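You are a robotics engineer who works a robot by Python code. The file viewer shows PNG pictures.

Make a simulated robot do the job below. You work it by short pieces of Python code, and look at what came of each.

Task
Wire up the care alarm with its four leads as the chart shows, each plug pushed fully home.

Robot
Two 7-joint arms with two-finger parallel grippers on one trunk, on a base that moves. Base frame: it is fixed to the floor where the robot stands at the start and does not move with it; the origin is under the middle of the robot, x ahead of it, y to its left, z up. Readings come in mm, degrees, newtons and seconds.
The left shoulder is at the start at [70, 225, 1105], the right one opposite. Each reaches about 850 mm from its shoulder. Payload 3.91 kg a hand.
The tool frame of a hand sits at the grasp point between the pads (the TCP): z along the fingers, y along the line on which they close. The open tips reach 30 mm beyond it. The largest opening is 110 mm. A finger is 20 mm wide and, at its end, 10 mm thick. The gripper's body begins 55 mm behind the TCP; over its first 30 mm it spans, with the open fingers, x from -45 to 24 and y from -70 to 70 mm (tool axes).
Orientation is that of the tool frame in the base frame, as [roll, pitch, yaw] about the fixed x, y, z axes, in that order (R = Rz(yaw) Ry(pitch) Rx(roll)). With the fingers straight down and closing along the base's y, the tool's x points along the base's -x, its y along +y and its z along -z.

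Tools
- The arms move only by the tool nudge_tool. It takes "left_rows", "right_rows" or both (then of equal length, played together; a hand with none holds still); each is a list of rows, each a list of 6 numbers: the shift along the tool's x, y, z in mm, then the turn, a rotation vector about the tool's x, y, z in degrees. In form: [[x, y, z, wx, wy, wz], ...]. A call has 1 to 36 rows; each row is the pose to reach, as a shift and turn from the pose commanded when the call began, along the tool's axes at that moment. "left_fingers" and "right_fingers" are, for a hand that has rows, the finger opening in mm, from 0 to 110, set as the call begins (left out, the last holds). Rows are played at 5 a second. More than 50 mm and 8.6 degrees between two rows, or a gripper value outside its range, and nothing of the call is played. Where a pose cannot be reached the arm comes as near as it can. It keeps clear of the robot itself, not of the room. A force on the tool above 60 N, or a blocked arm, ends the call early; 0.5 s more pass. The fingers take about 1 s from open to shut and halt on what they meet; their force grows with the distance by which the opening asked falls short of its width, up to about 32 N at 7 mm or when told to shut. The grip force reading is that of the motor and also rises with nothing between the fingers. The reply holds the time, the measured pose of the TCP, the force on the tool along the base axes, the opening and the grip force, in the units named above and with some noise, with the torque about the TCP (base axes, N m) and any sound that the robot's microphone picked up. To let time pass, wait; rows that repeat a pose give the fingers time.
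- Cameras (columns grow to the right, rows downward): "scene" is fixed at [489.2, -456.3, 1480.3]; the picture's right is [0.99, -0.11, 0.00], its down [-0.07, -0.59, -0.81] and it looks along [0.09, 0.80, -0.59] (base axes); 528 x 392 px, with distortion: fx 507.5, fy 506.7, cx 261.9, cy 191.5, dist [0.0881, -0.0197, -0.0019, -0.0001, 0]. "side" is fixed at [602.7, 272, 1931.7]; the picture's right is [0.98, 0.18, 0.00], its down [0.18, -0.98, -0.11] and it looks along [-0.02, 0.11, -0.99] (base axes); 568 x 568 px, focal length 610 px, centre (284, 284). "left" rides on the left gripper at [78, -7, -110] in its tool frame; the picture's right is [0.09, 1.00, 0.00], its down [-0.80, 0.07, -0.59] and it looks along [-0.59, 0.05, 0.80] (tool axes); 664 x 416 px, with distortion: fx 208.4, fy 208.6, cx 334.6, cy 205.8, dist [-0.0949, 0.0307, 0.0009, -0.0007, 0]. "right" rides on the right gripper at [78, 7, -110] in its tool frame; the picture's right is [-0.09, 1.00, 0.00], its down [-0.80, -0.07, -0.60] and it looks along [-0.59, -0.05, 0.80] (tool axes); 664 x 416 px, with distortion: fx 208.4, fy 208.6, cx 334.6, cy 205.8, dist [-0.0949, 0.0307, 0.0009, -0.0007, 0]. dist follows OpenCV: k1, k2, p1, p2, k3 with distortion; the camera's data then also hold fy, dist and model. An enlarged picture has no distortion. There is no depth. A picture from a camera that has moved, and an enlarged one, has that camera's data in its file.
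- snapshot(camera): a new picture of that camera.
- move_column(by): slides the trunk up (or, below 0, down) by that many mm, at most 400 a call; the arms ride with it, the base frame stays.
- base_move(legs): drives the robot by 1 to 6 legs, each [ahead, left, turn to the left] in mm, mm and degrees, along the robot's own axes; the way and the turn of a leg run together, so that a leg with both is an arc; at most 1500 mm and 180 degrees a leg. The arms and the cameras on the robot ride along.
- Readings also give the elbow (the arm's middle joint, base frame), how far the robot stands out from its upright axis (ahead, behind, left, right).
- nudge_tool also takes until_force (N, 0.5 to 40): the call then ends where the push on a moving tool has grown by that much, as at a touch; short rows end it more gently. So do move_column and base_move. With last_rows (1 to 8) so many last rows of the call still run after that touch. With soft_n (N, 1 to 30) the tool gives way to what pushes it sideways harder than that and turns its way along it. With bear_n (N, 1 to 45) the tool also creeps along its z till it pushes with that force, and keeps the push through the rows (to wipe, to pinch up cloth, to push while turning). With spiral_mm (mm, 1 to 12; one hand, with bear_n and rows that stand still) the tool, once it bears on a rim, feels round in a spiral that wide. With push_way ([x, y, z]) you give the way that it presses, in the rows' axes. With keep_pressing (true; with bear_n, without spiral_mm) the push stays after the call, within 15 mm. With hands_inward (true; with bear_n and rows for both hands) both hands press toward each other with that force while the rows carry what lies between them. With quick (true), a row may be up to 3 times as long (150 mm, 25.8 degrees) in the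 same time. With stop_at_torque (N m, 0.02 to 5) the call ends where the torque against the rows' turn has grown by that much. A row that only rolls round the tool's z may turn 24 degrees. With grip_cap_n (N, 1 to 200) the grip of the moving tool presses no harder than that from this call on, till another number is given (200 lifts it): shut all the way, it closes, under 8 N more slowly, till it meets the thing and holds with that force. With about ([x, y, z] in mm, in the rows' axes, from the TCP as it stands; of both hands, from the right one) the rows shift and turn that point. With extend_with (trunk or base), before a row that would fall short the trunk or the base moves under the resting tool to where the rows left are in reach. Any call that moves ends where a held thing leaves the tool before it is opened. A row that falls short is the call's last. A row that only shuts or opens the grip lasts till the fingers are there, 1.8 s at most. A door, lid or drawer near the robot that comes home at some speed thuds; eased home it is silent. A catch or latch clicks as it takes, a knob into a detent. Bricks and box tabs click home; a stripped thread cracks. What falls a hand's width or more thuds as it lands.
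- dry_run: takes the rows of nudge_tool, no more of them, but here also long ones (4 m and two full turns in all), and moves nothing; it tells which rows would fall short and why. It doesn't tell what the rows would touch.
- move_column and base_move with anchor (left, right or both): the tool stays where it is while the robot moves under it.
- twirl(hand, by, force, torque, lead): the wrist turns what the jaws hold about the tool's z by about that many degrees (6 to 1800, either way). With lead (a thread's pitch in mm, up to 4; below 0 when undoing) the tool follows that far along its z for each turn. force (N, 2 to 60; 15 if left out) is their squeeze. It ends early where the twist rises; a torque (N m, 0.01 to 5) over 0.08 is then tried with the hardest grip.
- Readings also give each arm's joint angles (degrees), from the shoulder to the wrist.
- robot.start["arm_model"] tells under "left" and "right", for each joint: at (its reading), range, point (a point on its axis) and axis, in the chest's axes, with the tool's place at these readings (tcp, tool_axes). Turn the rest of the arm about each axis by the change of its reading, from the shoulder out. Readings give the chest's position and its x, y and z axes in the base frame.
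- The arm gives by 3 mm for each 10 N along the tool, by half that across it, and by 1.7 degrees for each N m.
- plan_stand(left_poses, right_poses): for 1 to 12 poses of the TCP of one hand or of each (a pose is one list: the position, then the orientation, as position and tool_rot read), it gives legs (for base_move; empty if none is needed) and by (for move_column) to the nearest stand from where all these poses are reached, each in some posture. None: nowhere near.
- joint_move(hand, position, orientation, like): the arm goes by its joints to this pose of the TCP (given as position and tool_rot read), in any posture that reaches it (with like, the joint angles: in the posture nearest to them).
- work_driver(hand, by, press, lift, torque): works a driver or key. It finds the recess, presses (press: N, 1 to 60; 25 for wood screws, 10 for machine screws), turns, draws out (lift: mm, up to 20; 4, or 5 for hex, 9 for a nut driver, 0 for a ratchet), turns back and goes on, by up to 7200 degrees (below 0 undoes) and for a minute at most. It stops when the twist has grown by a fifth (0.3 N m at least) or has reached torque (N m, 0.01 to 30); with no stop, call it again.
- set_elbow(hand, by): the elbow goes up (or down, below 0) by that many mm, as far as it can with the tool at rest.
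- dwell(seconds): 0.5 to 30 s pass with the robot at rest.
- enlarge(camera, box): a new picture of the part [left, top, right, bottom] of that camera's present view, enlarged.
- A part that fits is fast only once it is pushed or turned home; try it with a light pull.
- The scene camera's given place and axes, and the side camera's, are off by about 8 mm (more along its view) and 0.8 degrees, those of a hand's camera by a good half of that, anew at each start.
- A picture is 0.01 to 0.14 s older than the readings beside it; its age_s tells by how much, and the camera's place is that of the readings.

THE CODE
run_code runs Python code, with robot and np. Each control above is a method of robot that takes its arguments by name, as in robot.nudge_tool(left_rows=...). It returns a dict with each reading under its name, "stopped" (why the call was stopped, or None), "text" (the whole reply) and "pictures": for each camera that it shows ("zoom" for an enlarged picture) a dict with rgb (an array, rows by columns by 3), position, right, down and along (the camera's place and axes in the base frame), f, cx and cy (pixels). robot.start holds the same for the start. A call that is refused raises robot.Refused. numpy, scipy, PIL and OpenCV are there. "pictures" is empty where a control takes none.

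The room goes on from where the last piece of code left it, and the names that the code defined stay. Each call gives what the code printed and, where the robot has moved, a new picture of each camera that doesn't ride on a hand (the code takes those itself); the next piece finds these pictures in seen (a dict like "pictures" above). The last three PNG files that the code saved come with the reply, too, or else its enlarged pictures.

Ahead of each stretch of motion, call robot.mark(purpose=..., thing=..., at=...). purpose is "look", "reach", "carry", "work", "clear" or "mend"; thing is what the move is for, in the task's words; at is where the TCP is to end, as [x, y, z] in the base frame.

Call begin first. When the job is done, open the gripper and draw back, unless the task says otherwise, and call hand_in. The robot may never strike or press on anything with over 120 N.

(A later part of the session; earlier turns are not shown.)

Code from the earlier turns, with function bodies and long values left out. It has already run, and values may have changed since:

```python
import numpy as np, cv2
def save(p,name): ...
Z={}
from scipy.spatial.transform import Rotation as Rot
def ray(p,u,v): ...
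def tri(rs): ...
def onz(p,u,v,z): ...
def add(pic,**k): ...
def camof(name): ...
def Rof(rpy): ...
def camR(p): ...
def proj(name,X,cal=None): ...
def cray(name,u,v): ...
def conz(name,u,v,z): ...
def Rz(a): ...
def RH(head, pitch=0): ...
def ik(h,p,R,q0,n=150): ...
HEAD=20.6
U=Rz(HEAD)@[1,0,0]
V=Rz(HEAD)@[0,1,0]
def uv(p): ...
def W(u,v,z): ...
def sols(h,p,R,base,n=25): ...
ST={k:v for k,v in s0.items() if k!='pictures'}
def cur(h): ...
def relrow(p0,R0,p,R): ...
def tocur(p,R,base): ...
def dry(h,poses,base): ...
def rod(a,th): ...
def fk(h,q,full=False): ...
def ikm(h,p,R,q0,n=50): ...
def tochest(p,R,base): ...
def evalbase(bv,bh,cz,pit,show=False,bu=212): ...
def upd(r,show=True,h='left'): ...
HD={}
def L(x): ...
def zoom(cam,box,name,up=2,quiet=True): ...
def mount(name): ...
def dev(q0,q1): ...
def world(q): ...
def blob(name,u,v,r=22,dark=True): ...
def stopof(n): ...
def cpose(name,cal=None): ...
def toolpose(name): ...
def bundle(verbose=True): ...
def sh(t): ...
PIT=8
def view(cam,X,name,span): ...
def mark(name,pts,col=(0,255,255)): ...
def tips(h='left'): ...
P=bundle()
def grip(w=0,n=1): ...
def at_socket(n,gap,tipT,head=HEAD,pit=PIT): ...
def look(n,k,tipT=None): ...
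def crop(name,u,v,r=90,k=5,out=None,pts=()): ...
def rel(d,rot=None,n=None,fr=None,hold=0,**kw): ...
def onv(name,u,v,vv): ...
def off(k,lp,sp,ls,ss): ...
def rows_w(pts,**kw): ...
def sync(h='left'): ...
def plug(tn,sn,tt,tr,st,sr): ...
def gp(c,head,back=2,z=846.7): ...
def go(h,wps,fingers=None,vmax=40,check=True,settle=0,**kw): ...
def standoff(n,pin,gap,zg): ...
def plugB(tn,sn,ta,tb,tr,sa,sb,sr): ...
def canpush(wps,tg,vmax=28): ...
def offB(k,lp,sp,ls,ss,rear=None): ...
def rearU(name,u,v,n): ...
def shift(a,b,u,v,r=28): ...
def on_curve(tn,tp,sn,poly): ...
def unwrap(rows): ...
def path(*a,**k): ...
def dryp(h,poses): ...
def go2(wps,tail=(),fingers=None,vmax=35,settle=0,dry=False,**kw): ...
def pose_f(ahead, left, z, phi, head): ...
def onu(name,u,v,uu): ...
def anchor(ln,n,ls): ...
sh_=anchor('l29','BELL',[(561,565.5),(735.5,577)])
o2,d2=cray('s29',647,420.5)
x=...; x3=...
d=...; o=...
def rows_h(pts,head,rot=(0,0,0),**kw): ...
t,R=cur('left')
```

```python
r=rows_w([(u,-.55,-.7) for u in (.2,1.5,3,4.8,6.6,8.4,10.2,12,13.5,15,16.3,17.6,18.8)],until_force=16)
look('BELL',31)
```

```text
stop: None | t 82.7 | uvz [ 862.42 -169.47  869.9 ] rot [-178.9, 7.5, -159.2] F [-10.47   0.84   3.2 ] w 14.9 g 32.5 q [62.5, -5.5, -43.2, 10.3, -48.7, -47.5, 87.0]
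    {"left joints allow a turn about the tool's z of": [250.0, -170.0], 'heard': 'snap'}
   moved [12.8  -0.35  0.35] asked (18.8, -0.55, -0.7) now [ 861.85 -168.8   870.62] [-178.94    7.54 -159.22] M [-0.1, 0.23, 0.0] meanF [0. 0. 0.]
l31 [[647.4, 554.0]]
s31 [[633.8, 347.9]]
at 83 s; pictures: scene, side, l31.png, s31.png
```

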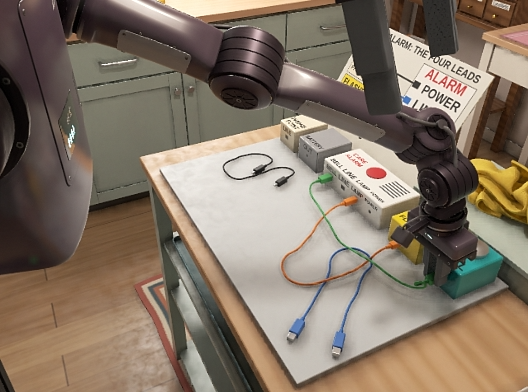

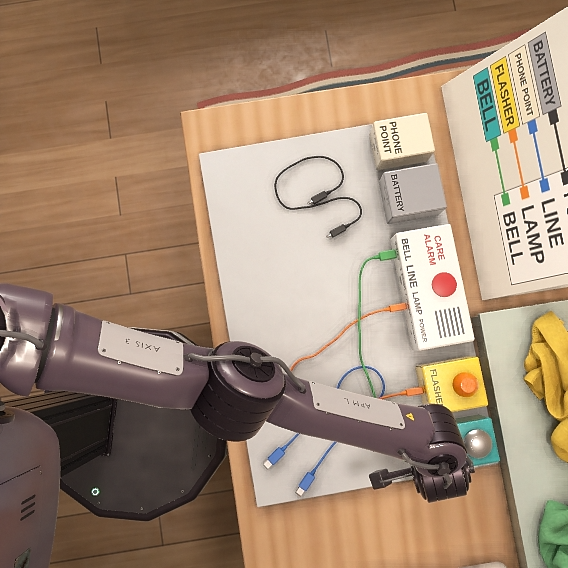

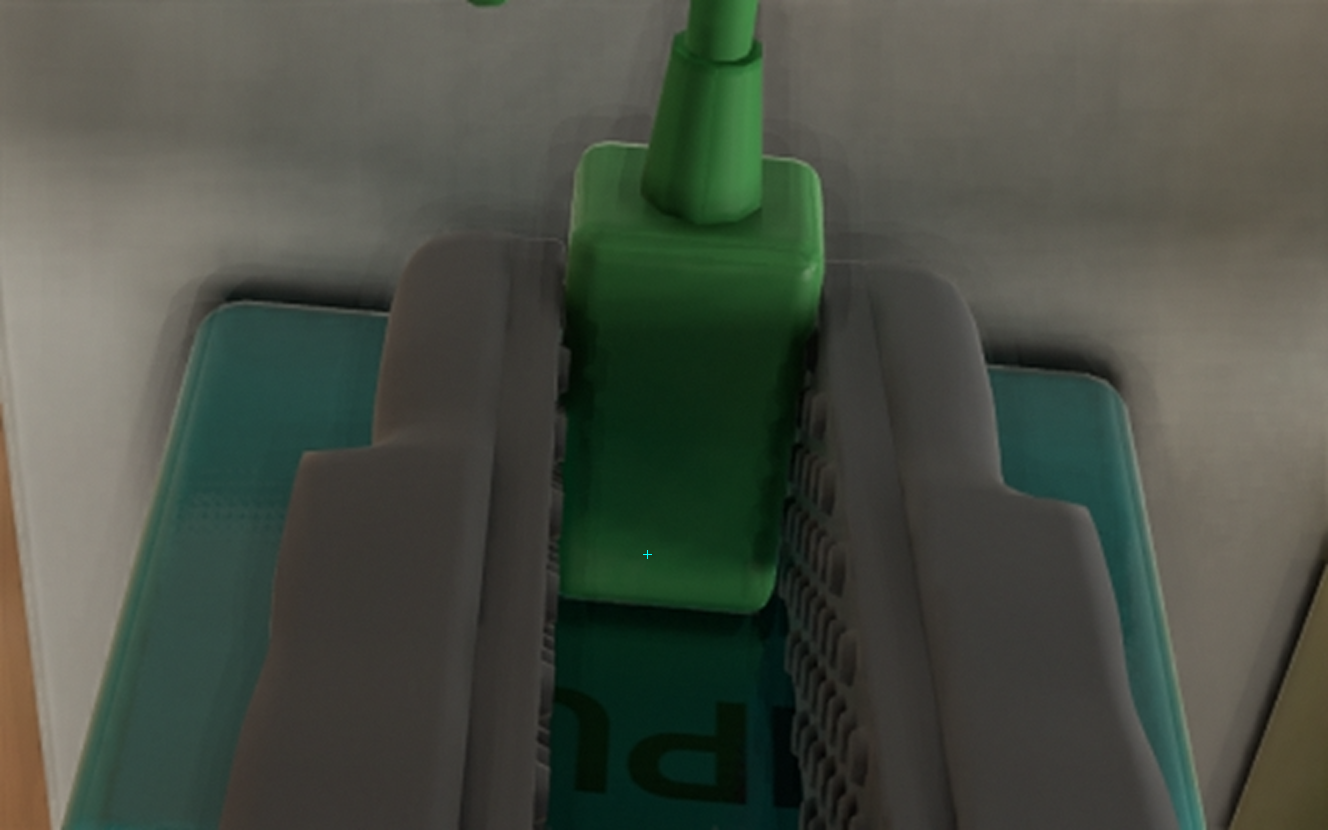

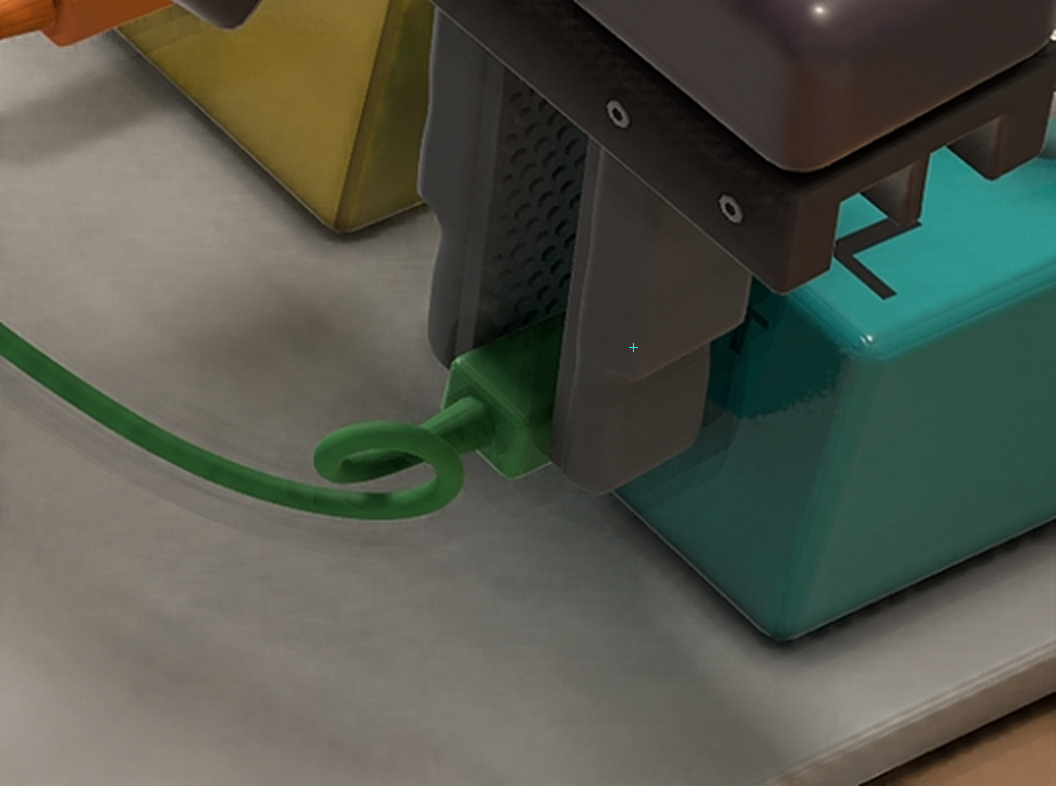

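```python
def shift(a,b,u,v,r=28,s=25):
    A=Z[a]['im'][v-r:v+r,u-r:u+r].astype(np.float32);B=Z[b]['im'][v-r-s:v+r+s,u-r-s:u+r+s].astype(np.float32)
    m=cv2.matchTemplate(B,A,cv2.TM_CCOEFF_NORMED);y,x=np.unravel_index(m.argmax(),m.shape)
    f=lambda a,b,c:(a-c)/(2*(a-2*b+c))
    return round(float(x-s+f(*m[y,x-1:x+2])),2),round(float(y-s+f(*m[y-1:y+2,x])),2),round(float(m.max()),2)
sx,sy,q=shift('s29','s31',420,460,34,90);print(sx,sy,q)
rearU('s31',404+sx,472+sy,'BELL')
print('moved since the first measure',onv('s31',404+sx,472+sy,-169.11)@U-833.04,'needed',4.7+10.6)
```

```text
72.3 -50.22 0.96
BELL rear to face 29.9 dz -1.42
moved since the first measure 16.961410565343044 needed 15.3
at 83 s; pictures: none, as the robot has not moved
```

```python
r=rows_w([(-3.5,0,0),(-7.3,0,0),(-7.3,0,0),(-7.3,0,0)])
view('scene',P['BELL']-20*U,'s32',90);print(shift('s31','s32',490,412,30))
view('side',W(790,170,825),'t33',420);view('scene',W(800,120,825),'s33',330)
```

```text
stop: None | t 83.7 | uvz [ 862.01 -169.42  869.6 ] rot [-178.8, 8.2, -159.1] F [ 3.32 -0.82 -2.1 ] w 14.9 g 31.8 q [59.4, -2.2, -44.3, 19.1, -51.7, -49.3, 92.0]
    {'left_mean force': [2.82, -0.52, -1.85], 'right_mean force': [0.26, -0.01, 0.12], "left joints allow a turn about the tool's z of": [260.0, -170.0]}
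   moved [-0.77 -0.19 -0.69] asked (-7.3, 0, 0) now [ 861.07 -168.99  869.94] [-178.79    8.28 -159.1 ] M [-0.07, 0.0, -0.04] meanF [ 2.46 -1.48 -1.85]
(-0.87, 2.51, 0.98)
at 84 s; pictures: scene, side, s32.png, t33.png, s33.png
```

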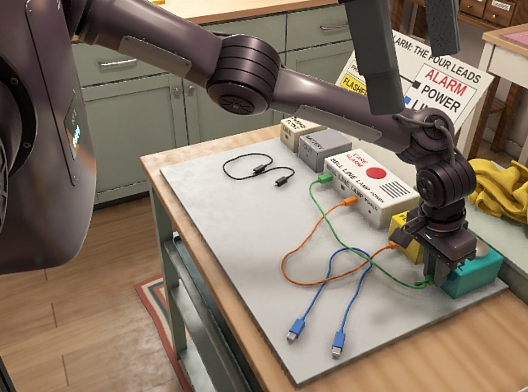

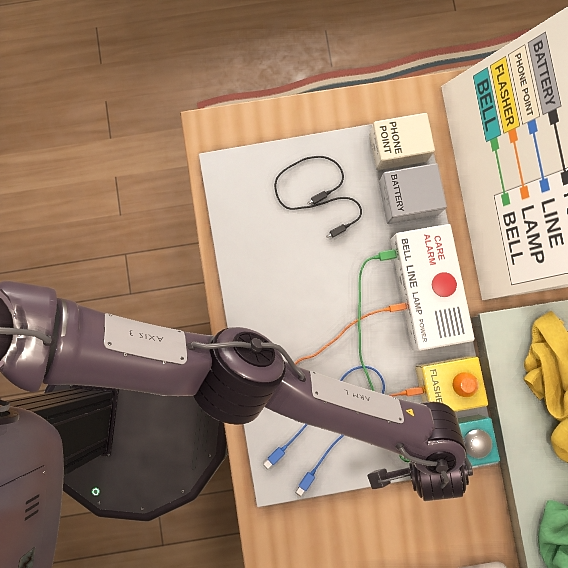

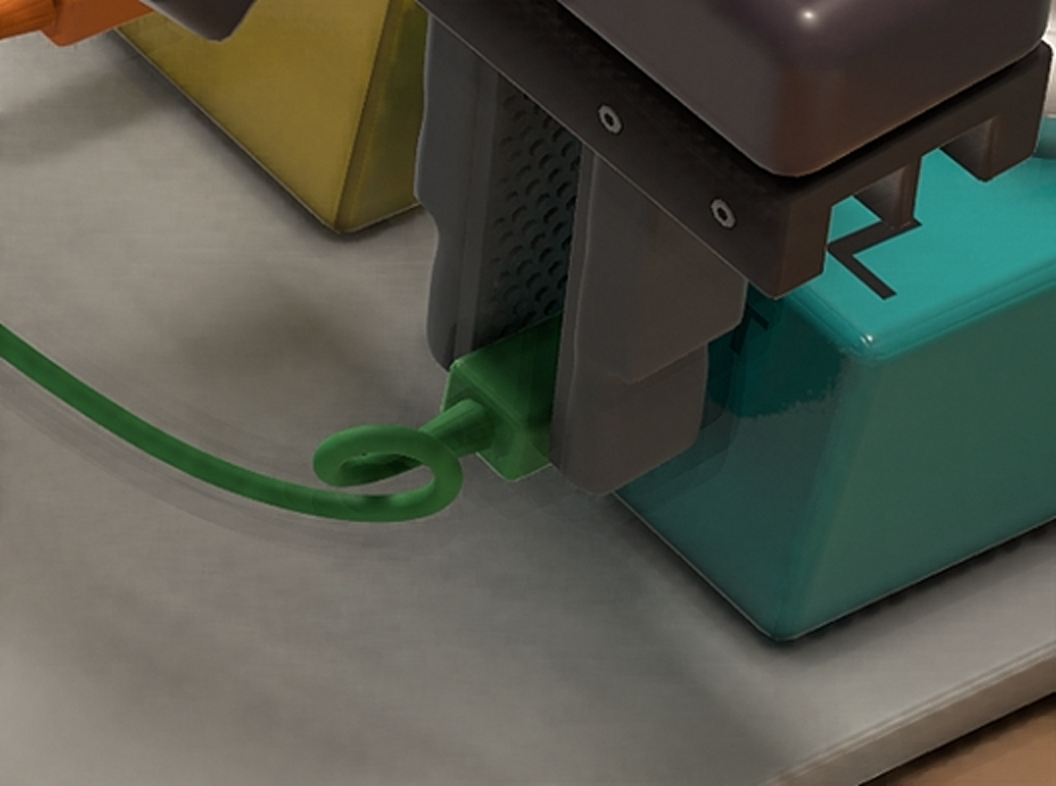

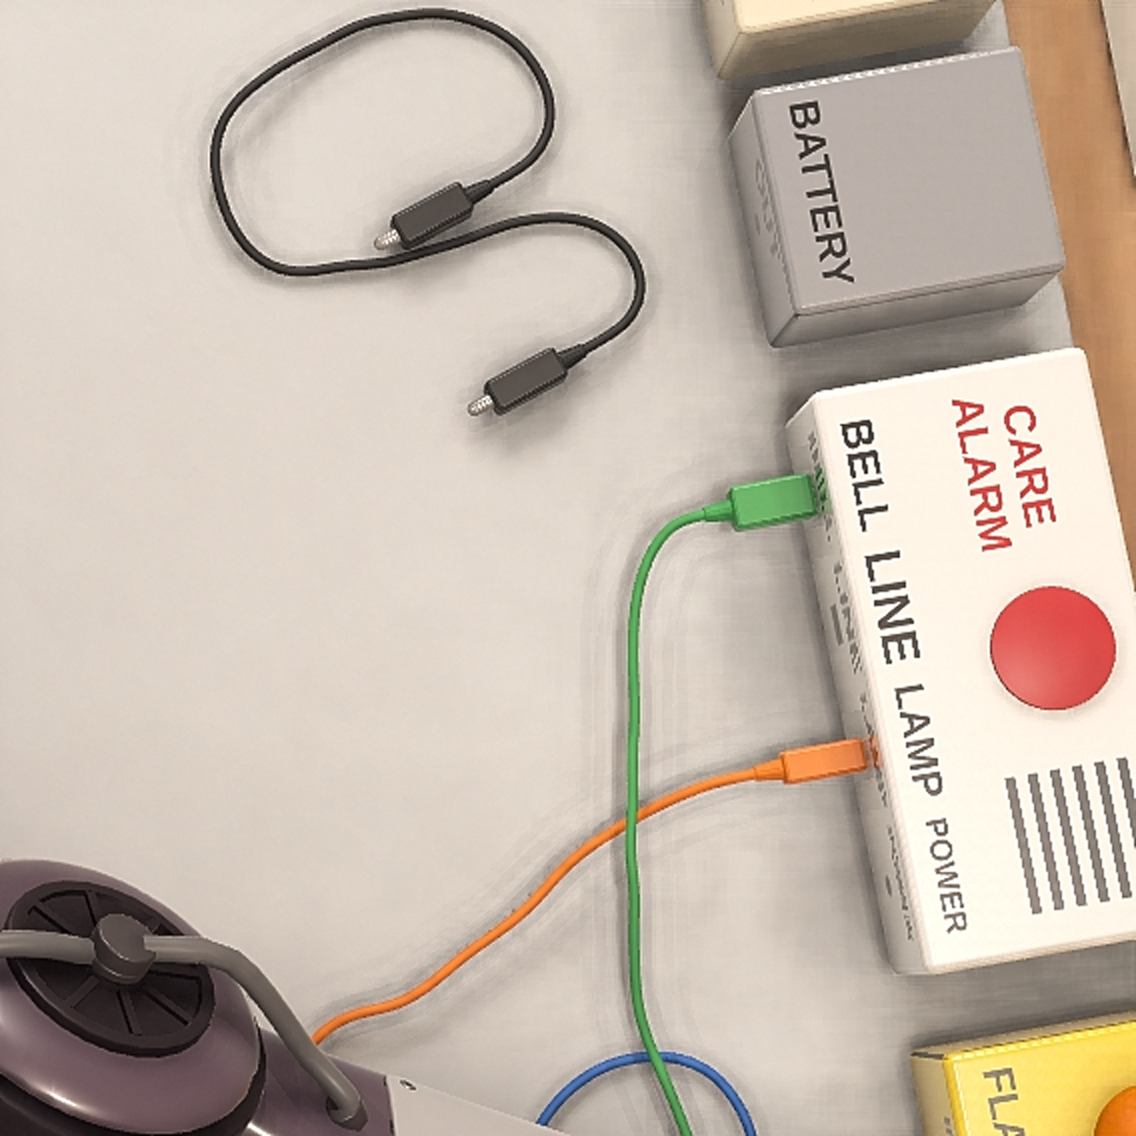

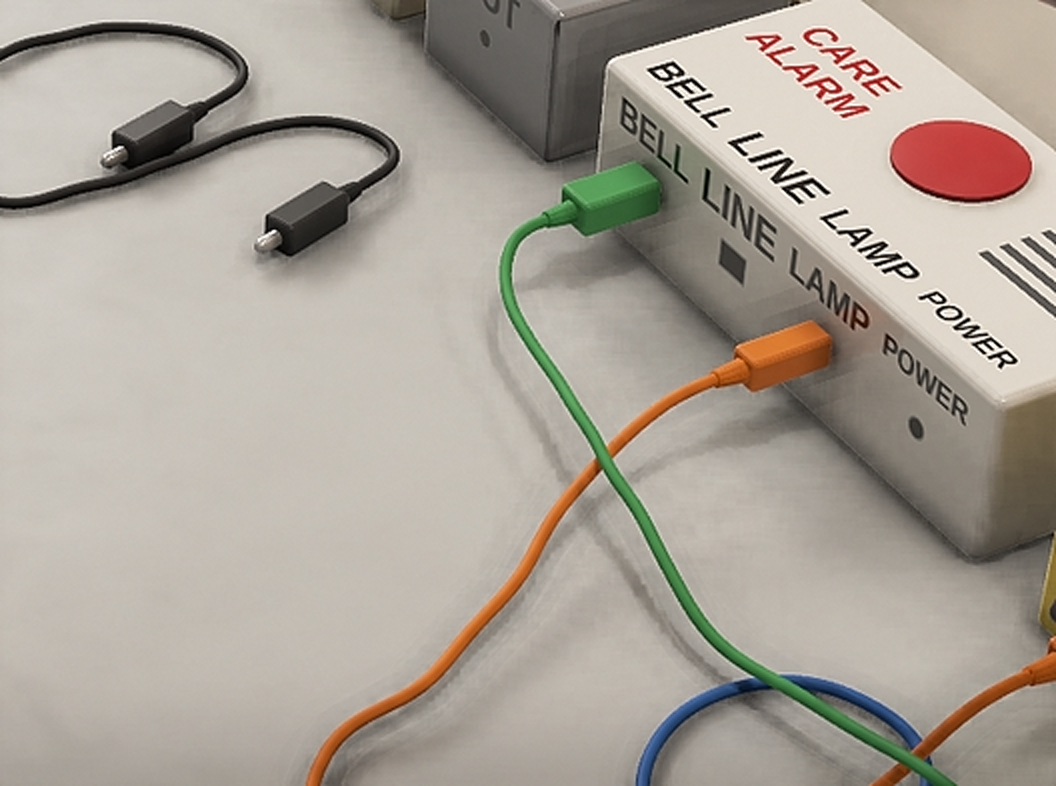

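```python
c,hd=plug('t_k','s_k',(346,455),(607,314),(452,394),(617,301));print(uv(c),hd)
print('now',uv(conz('t33',492,185,819.3)),uv(P['K1r']))
g=gp(c,hd,z=849.6);t,R=cur('left');HD['left']=HEAD
wps=[(t+[0,0,34]-3*U,HEAD-2,PIT),(W(800,-60,915),-25,PIT),(W(775,200,912),-100,PIT),(g+[0,0,38],hd+3,PIT),(g+[0,0,16],hd,PIT),(g,hd,PIT)]
tg=standoff('BAT',10,5,849)
seq=[(p,RH(a,b)) for p,a,b in wps]+[(g+[0,0,25],RH(hd+5,PIT)),(W(770,290,895),RH(-60,PIT)),(tg-40*U,RH(HEAD,PIT)),(tg+25*U,RH(HEAD,PIT))]
d=dryp('left',seq);print(d)
if 'every row' in d and go2(wps,dry=True,vmax=40):
    robot.mark(purpose='clear',thing="green plug in the bell's input",at=L(t+[0,0,34]))
    grip(23);sync()
    robot.mark(purpose='reach',thing='black lead, battery-end plug',at=L(g))
    r=go2(wps,vmax=40)
    view('left',c+Rz(hd)@[10,0,0],'l34',90);view('scene',c+[0,0,10],'s34',110)
```

```text
tip [744.73 303.43 818.53] rear [789.23 317.96 819.35] [0.1 0.1 0.4 0.4] len 46.826548421569406
[765.47 310.2  818.5 ] -141.31306925466188
now [789.66 317.92 819.3 ] [789.17 318.17 819.06]
every row is in reach
24 every row is in reach
stop: None | t 85.2 | uvz [ 861.04 -167.46  871.8 ] rot [-178.8, 8.2, -159.1] F [ 0.04  0.09 -0.8 ] w 22.8 g 0.0 q [59.3, -1.9, -44.4, 19.6, -52.3, -49.5, 92.5]
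    {'left_mean force': [1.07, -0.05, -0.36], 'right_mean force': [0.09, 0.01, 0.01], "left joints allow a turn about the tool's z of": [270.0, -170.0]}
stop: None | t 91.2 | uvz [769.48 311.16 849.1 ] rot [179.9, 8.3, 38.7] F [ 0.08 -0.35  0.8 ] w 22.8 g 0.0 q [54.8, 57.5, -79.0, 47.1, -70.8, 2.5, -68.9]
    {"left joints allow a turn about the tool's z of": [130.0, -260.0]}
   at [769.73 310.04 849.  ] aim [770.68 311.9  849.6 ]
at 91 s; pictures: scene, side, l34.png, s34.png
```

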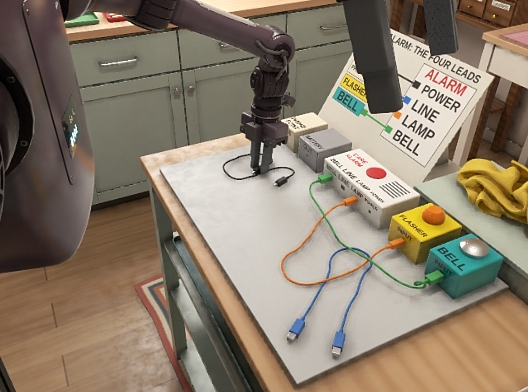

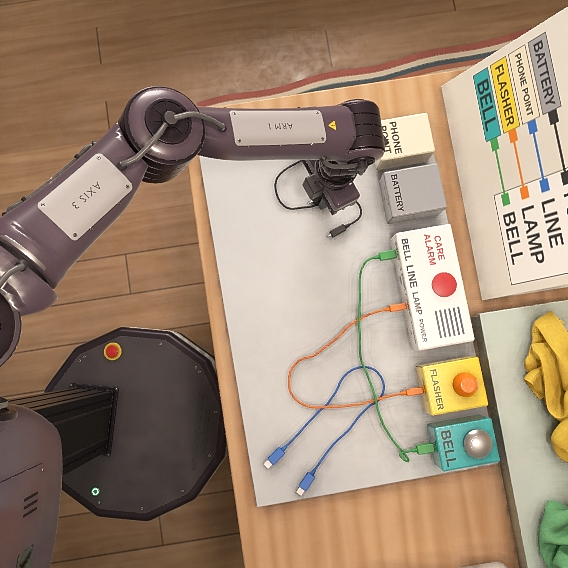

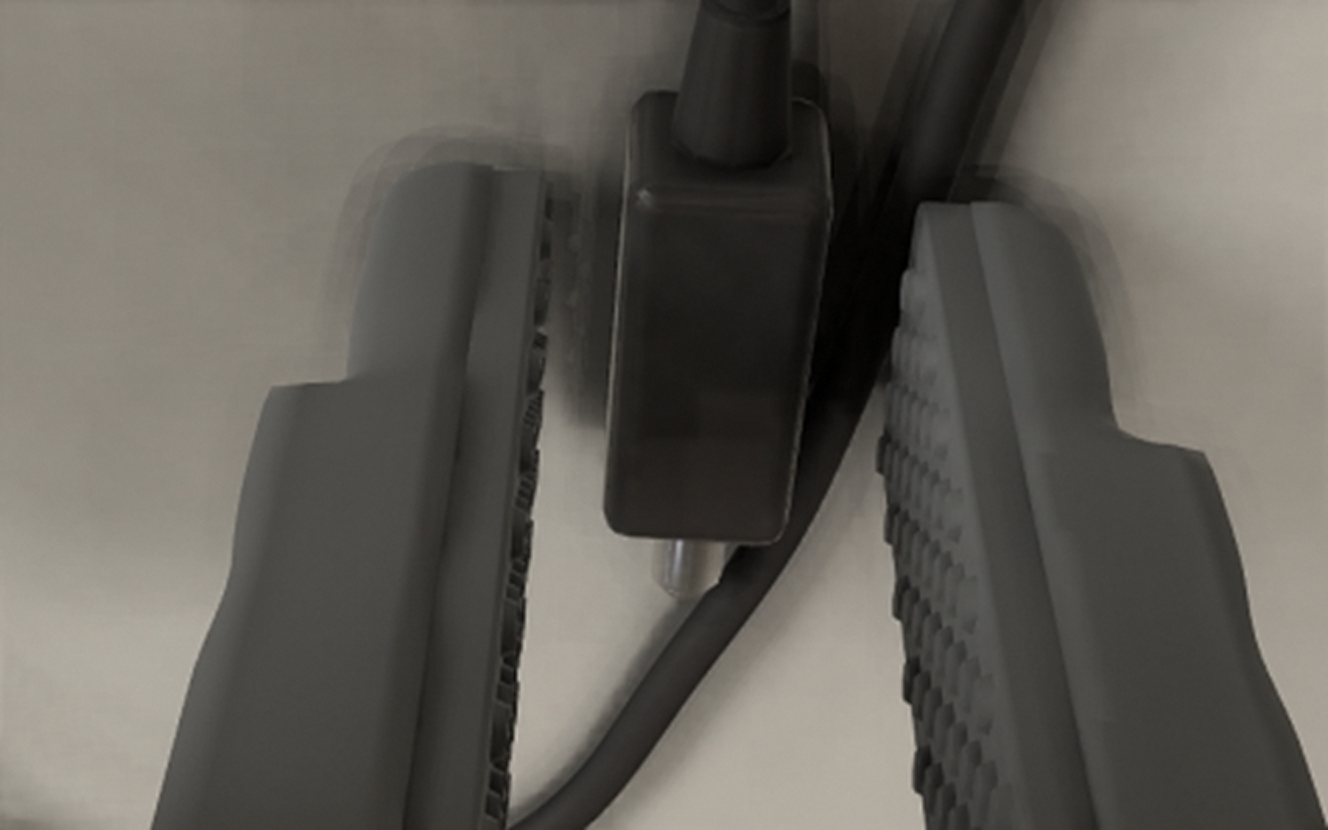

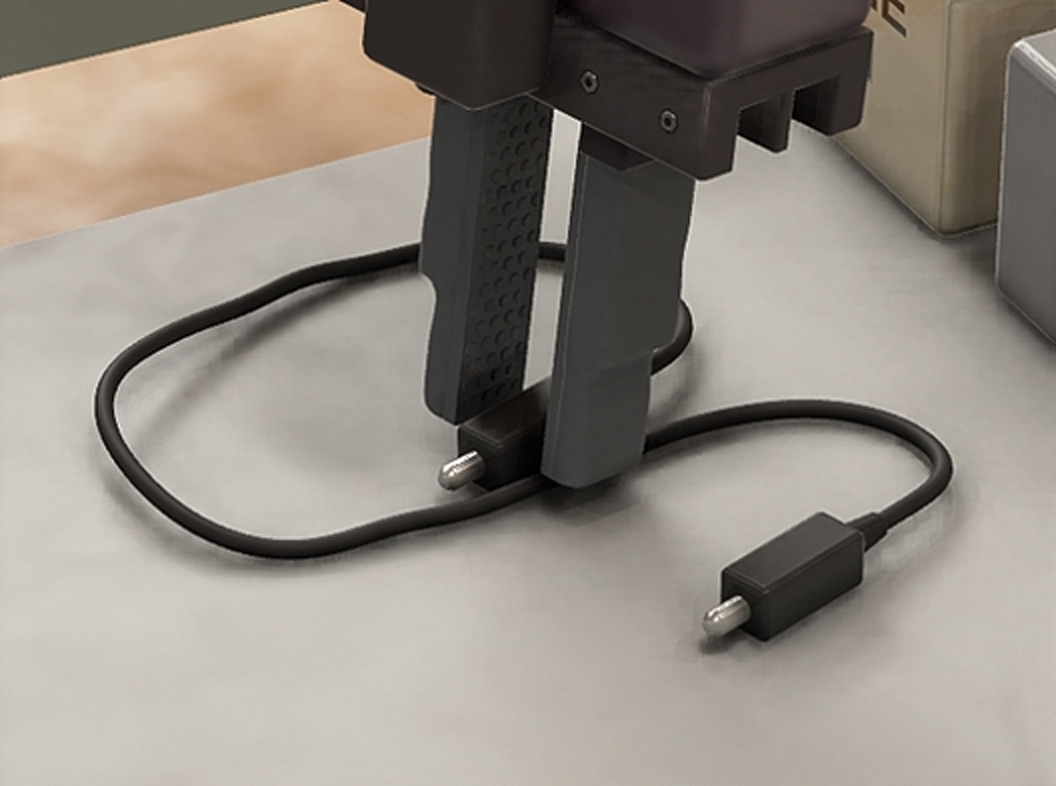

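```python
r=upd(robot.nudge_tool(left_rows=[[0,0,-.4,0,0,0]]*4,left_fingers=0));t,R=sync();print(uv(t))
view('left',c+Rz(hd)@[10,0,0],'l35',90)
```

```text
stop: None | t 92.6 | uvz [769.8  311.15 848.7 ] rot [179.9, 8.4, 38.7] F [-0.28 -0.75  0.7 ] w 11.8 g 32.4 q [54.8, 57.2, -79.1, 46.7, -70.8, 2.7, -69.1]
    {'left_mean force': [0.2, -0.27, 0.58], 'right_mean force': [0.26, 0.33, 0.5], "left joints allow a turn about the tool's z of": [130.0, -260.0]}
[770.06 310.06 848.62]
at 93 s; pictures: scene, side, l35.png
```

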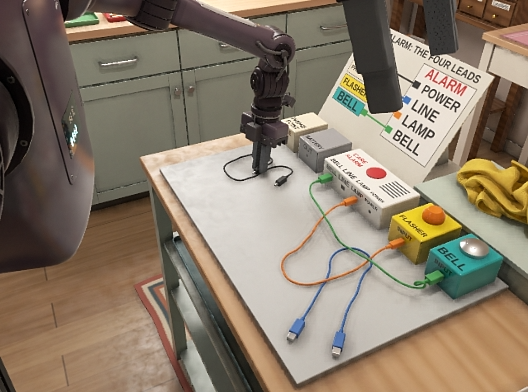

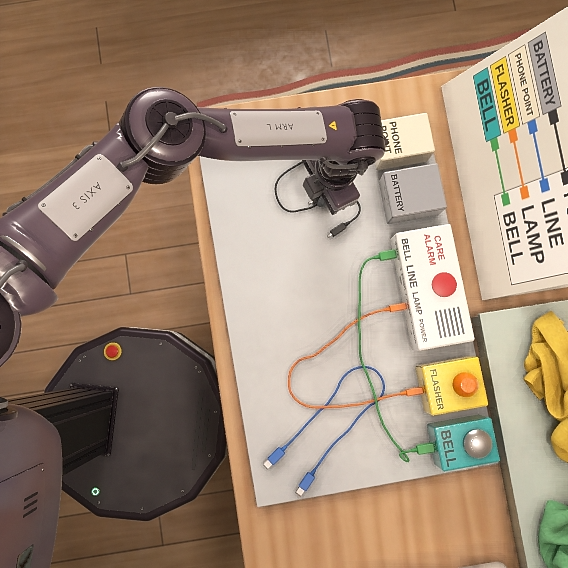

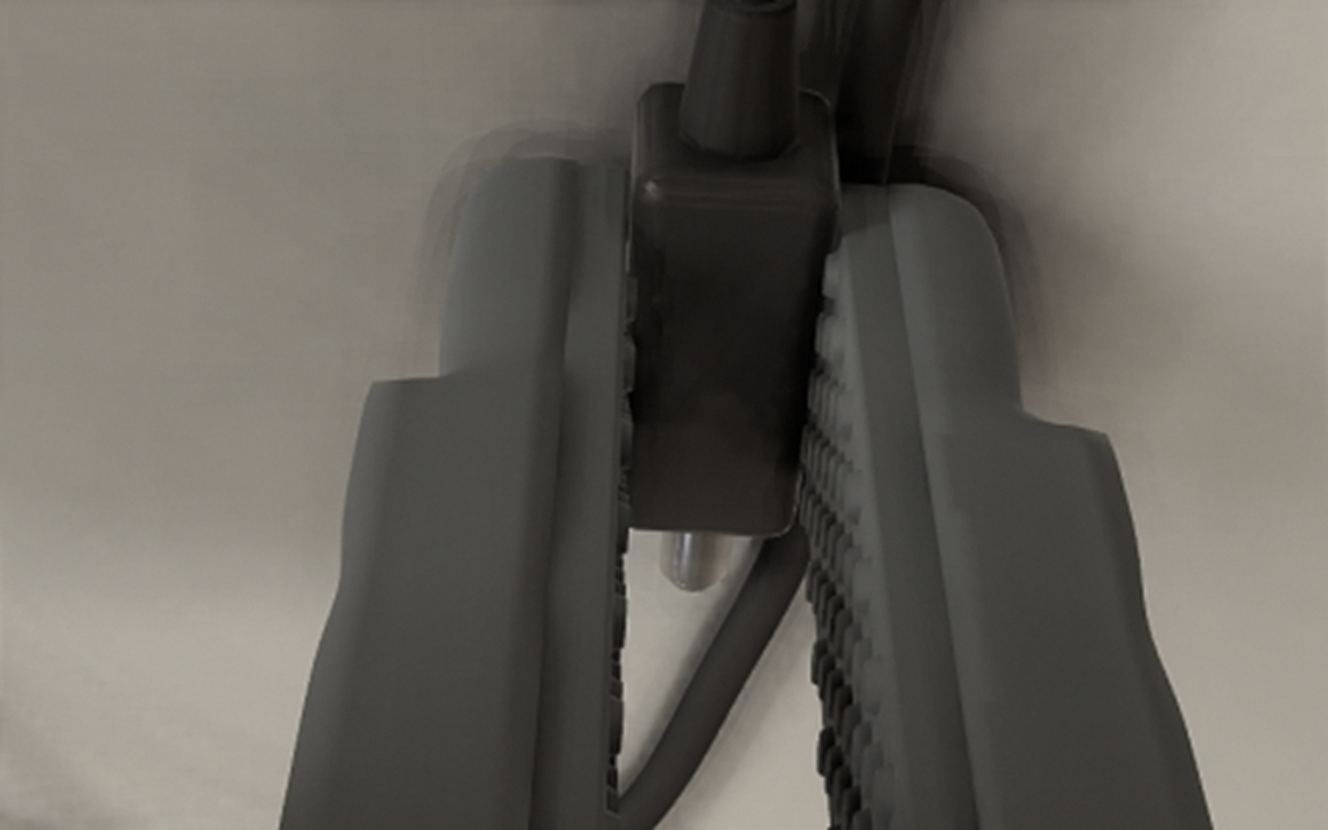

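```python
tg=standoff('BAT',9.6,5,848.2)
wps=[(t+[0,0,20],hd+4,PIT),(W(775,312,890),-70,PIT),(tg-36*U+6*V+[0,0,6],HEAD-5,PIT),(tg-14*U,HEAD,PIT),(tg,HEAD,PIT)]
if canpush(wps,tg):
    robot.mark(purpose='carry',thing="black plug to the battery's OUT socket",at=L(tg))
    r=go('left',wps,vmax=28,settle=1)
    look('BAT',36)
```

```text
24 every row is in reach
stop: None | t 97.9 | uvz [843.88 281.16 873.2 ] rot [179.6, 8.2, -159.4] F [-0.29  0.64  0.8 ] w 11.8 g 32.3 q [42.6, 56.1, -50.1, 54.0, -64.6, -18.6, 88.9]
    {"left joints allow a turn about the tool's z of": [300.0, -340.0]}
   at [843.5  281.54 873.02] aim [844.43 280.34 872.5 ]
l36 [[650.7, 528.7]]
s36 [[613.7, 368.0]]
at 98 s; pictures: scene, side, l36.png, s36.png
```

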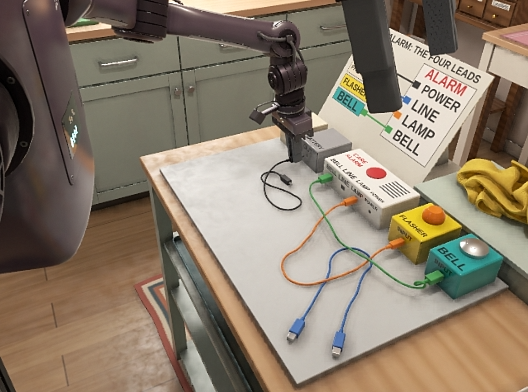

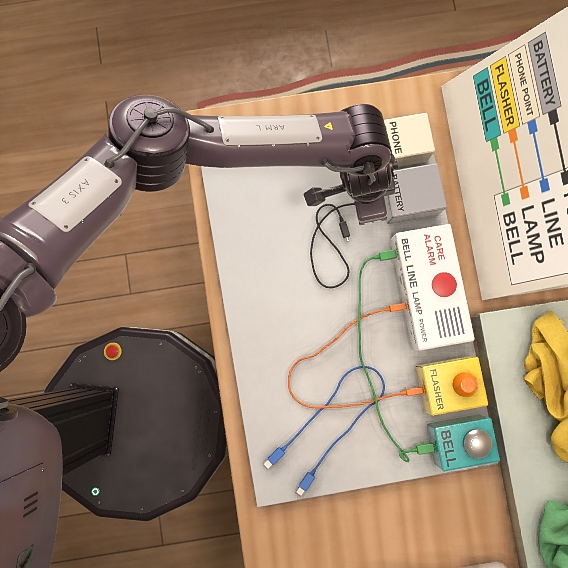

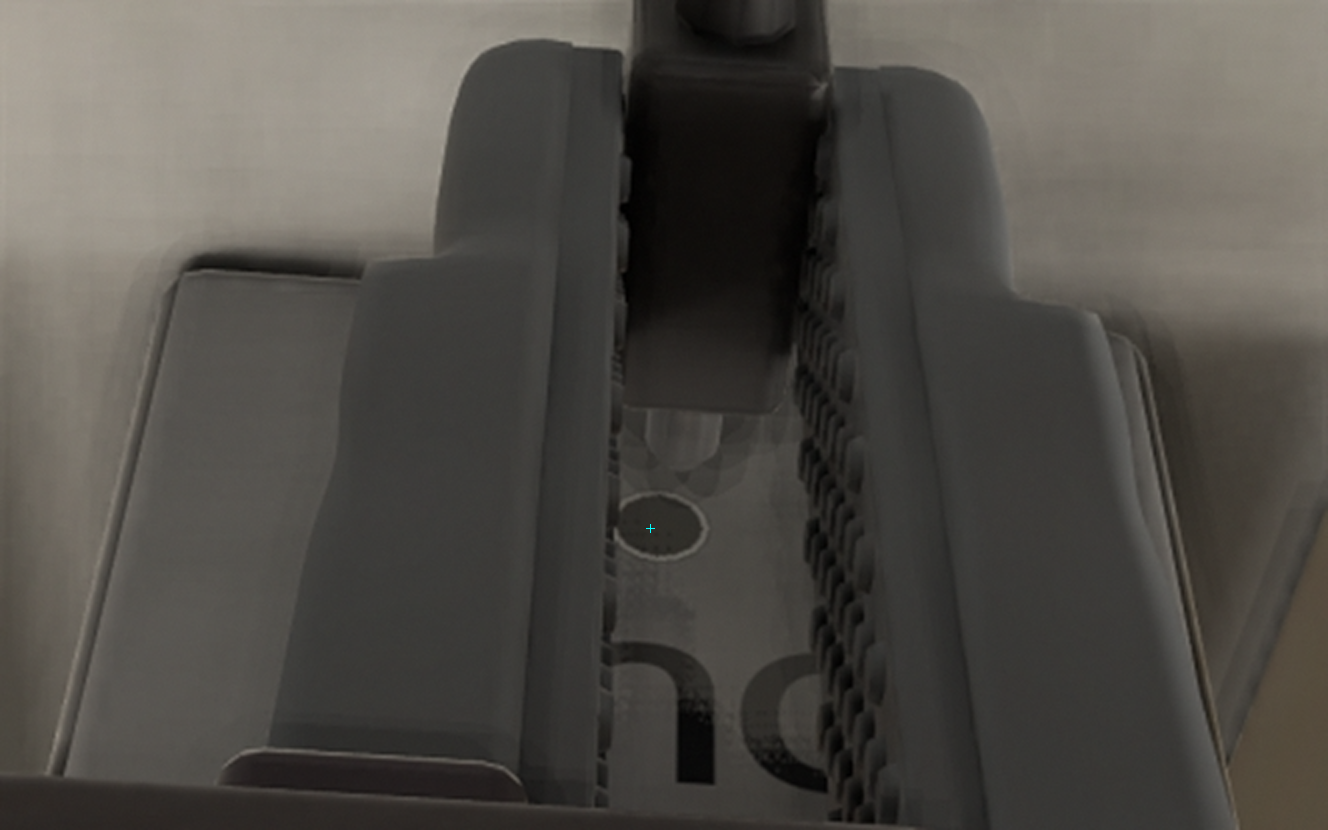

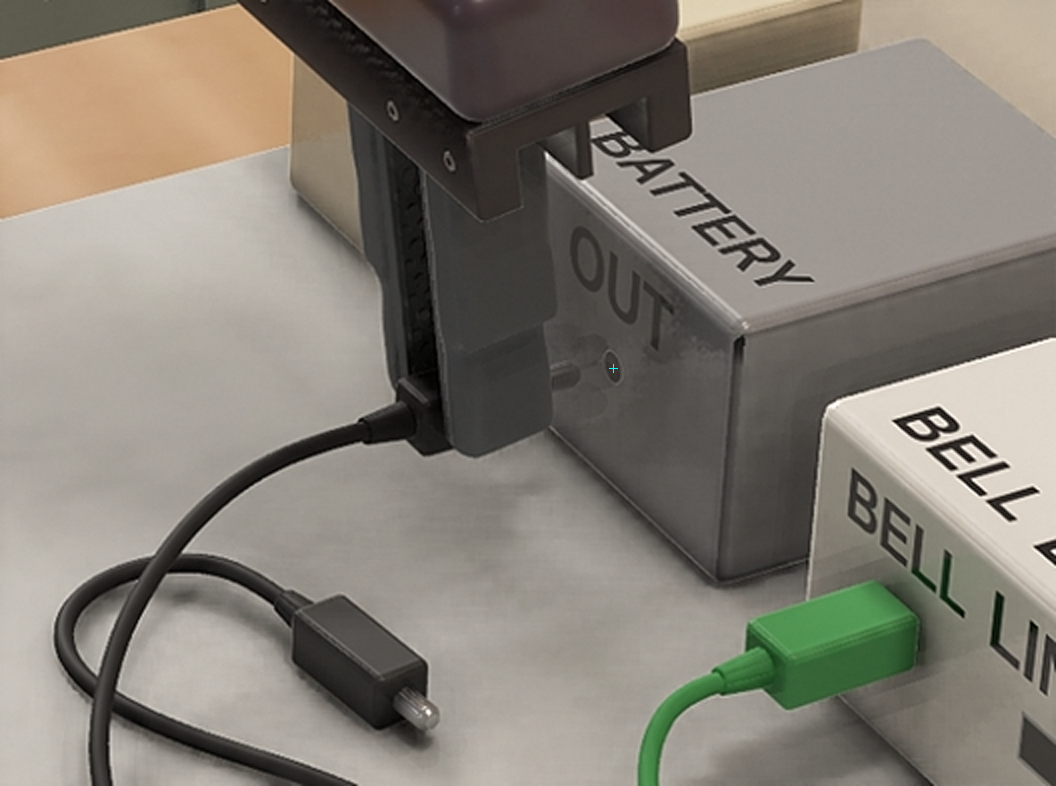

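```python
crop('s36',588,370,52,9);crop('l36',675,480,115,4)
```

```text
s36 origin 536 331 scale 9
l36 origin 560 393 scale 4
at 98 s; pictures: s36_c.png, l36_c.png
```

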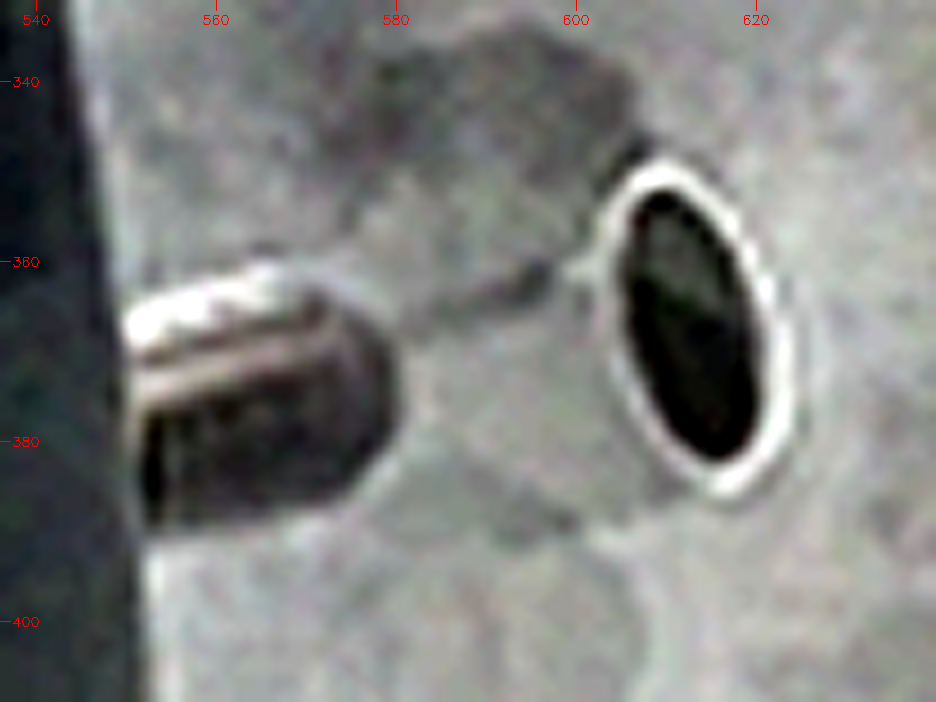

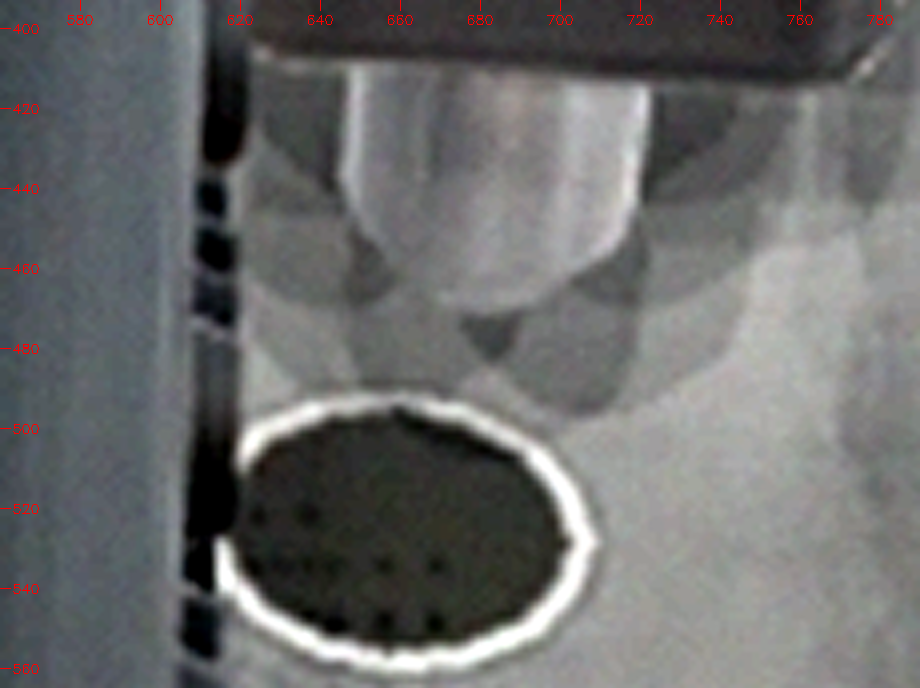

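```python
d=uv(off(36,(683,433),(567,374),(660.5,526),(612.7,367.2)))
a,e=tri([cray('l36',683,433),cray('s36',567,374)]);rr=onv('s36',364,430,a@V);print('pitch',np.degrees(np.arctan2(a[2]-rr[2],(a-rr)@U)),(a-rr)@U)
t,R=cur('left')
robot.mark(purpose='work',thing="black plug into the battery's OUT socket",at=L(t+W(d[0]+6.9,d[1],d[2])))
gap=d[0]-2.75;dv,dz=d[1],d[2]+.2
r=rows_w([(gap*.35,dv*.8,dz*.8),(gap-1.7,dv,dz)]+[(gap+u,dv,dz) for u in (0,1.7,3.4,5)],until_force=8)
look('BAT',37)
```

```text
pin [870.42 282.24 842.96] 0.23 hole [880.81 281.41 842.24] 0.11 pin->hole [10.39 -0.84 -0.72]
pitch -0.2980738905653392 46.75467518816835
stop: None | t 99.5 | uvz [854.92 280.11 873.  ] rot [179.9, 8.1, -159.6] F [-4.94 -0.92  1.1 ] w 11.8 g 31.7 q [45.6, 53.2, -50.9, 48.2, -64.9, -18.7, 85.8]
    {"left joints allow a turn about the tool's z of": [300.0, -330.0]}
   moved [11.87 -0.95 -0.73] asked (np.float64(12.638378816939957), np.float64(-0.8384285993087972), np.float64(-0.5188356111810208)) now [855.37 280.58 872.29] [ 179.77    8.08 -159.59] M [-0.04, 0.09, 0.0] meanF [0. 0. 0.]
l37 [[652.6, 544.7]]
s37 [[613.7, 368.0]]
at 100 s; pictures: scene, side, l37.png, s37.png
```

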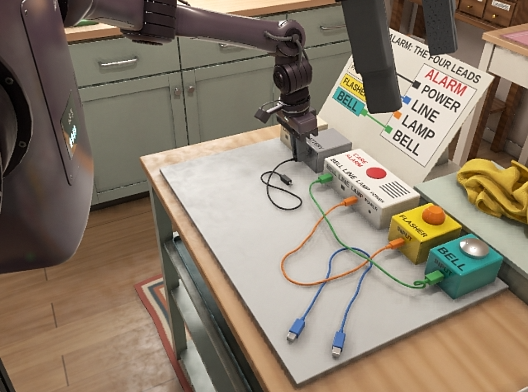

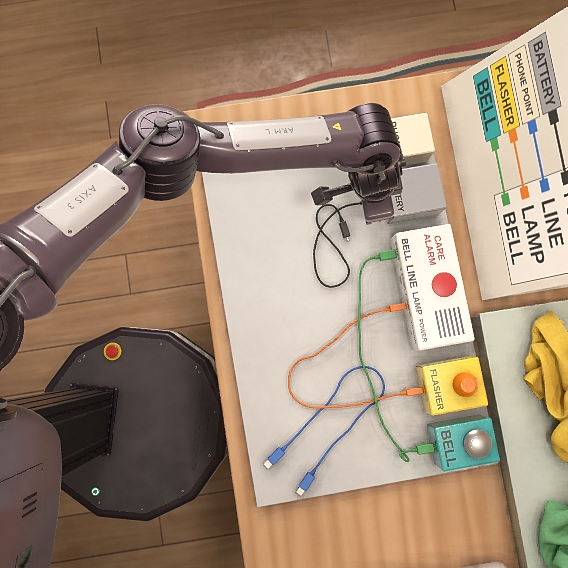

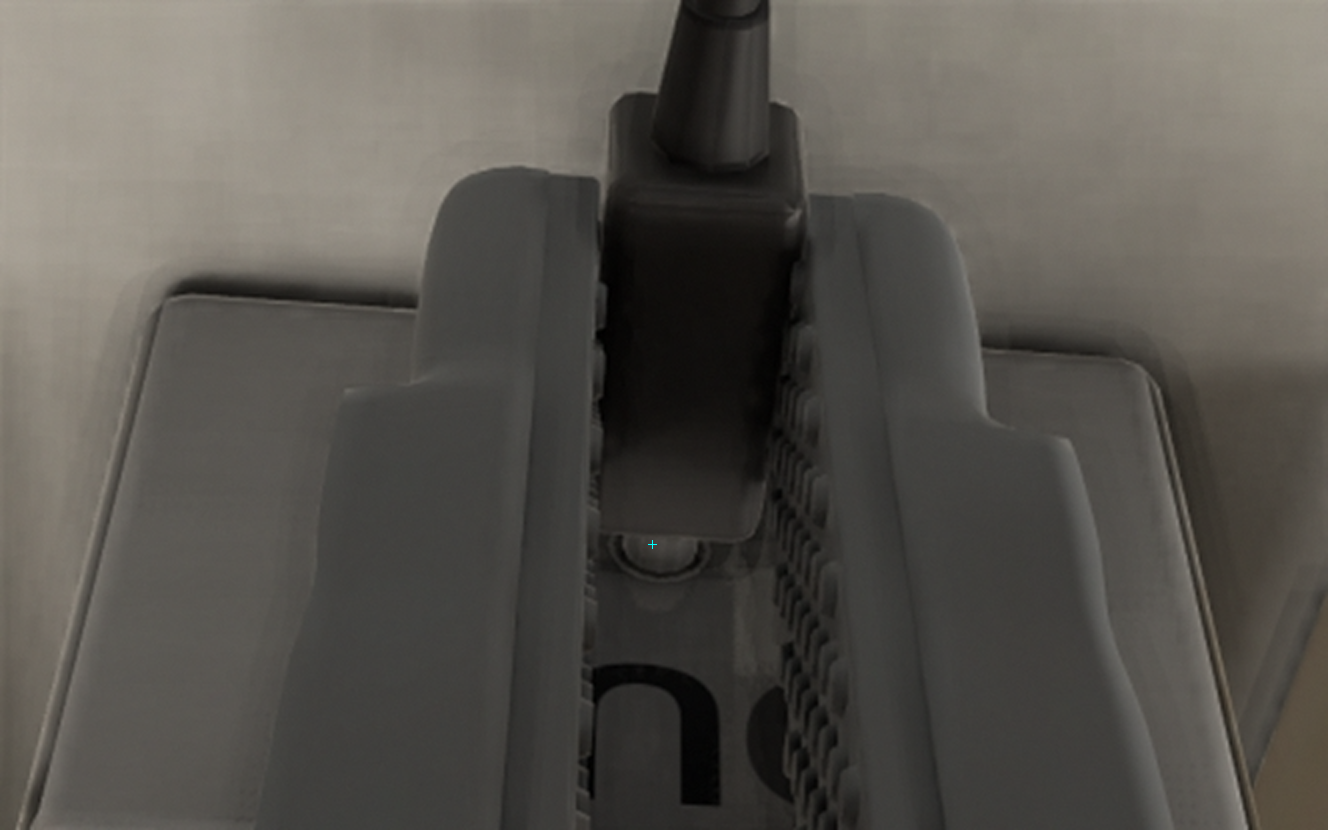

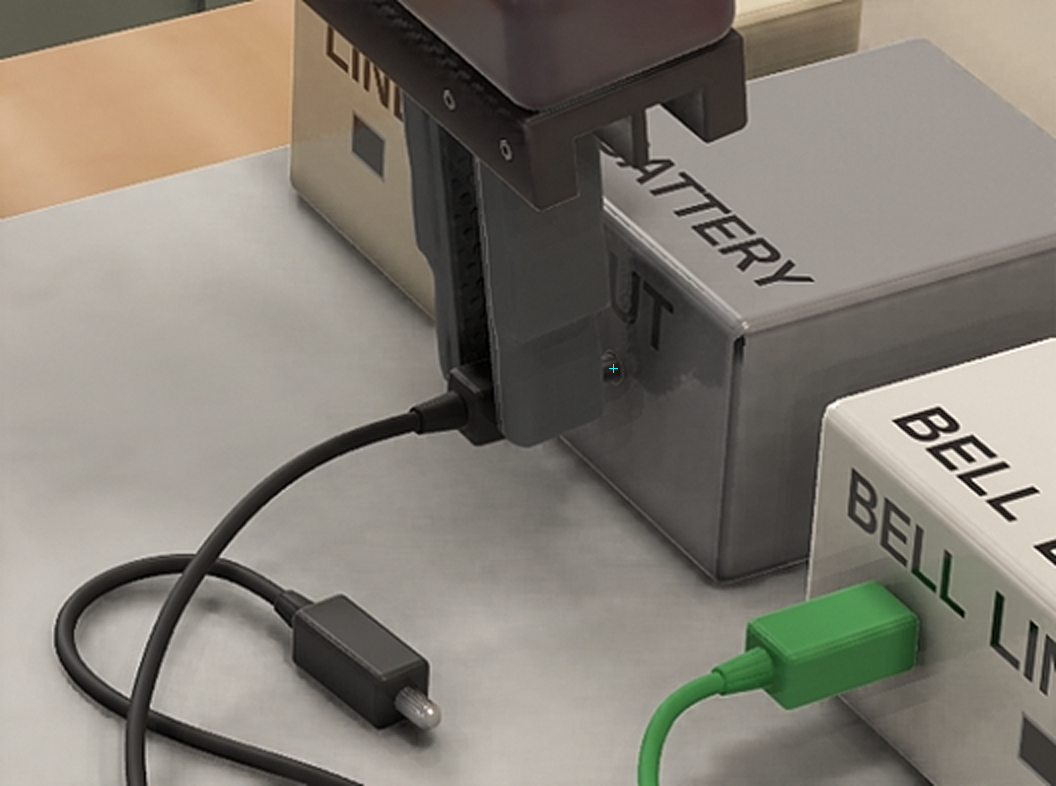

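```python
r=rows_w([(u,-.1,.1) for u in (1.8,3.6,5.4,7,8.5,9.8,10.8)],until_force=14)
look('BAT',38)
sx,sy,q=shift('s36','s38',385,420,30,95);print(sx,sy,q);rearU('s38',364+sx,430+sy,'BAT')
```

```text
stop: None | t 101.1 | uvz [860.5  279.62 872.  ] rot [180.0, 7.6, -159.5] F [-13.25  -2.28   4.1 ] w 11.7 g 32.0 q [48.1, 50.9, -51.7, 42.9, -65.3, -18.5, 83.1]
    {"left joints allow a turn about the tool's z of": [300.0, -330.0], 'heard': 'snap'}
   moved [ 6.06 -0.41 -0.34] asked (10.8, -0.1, 0.1) now [861.43 280.18 871.94] [ 179.95    7.57 -159.55] M [-0.15, 0.18, 0.02] meanF [0. 0. 0.]
l38 [[648.0, 551.3]]
s38 [[613.7, 368.0]]
78.46 -18.92 0.99
BAT rear to face 39.96 dz 1.08
at 101 s; pictures: scene, side, l38.png, s38.png
```

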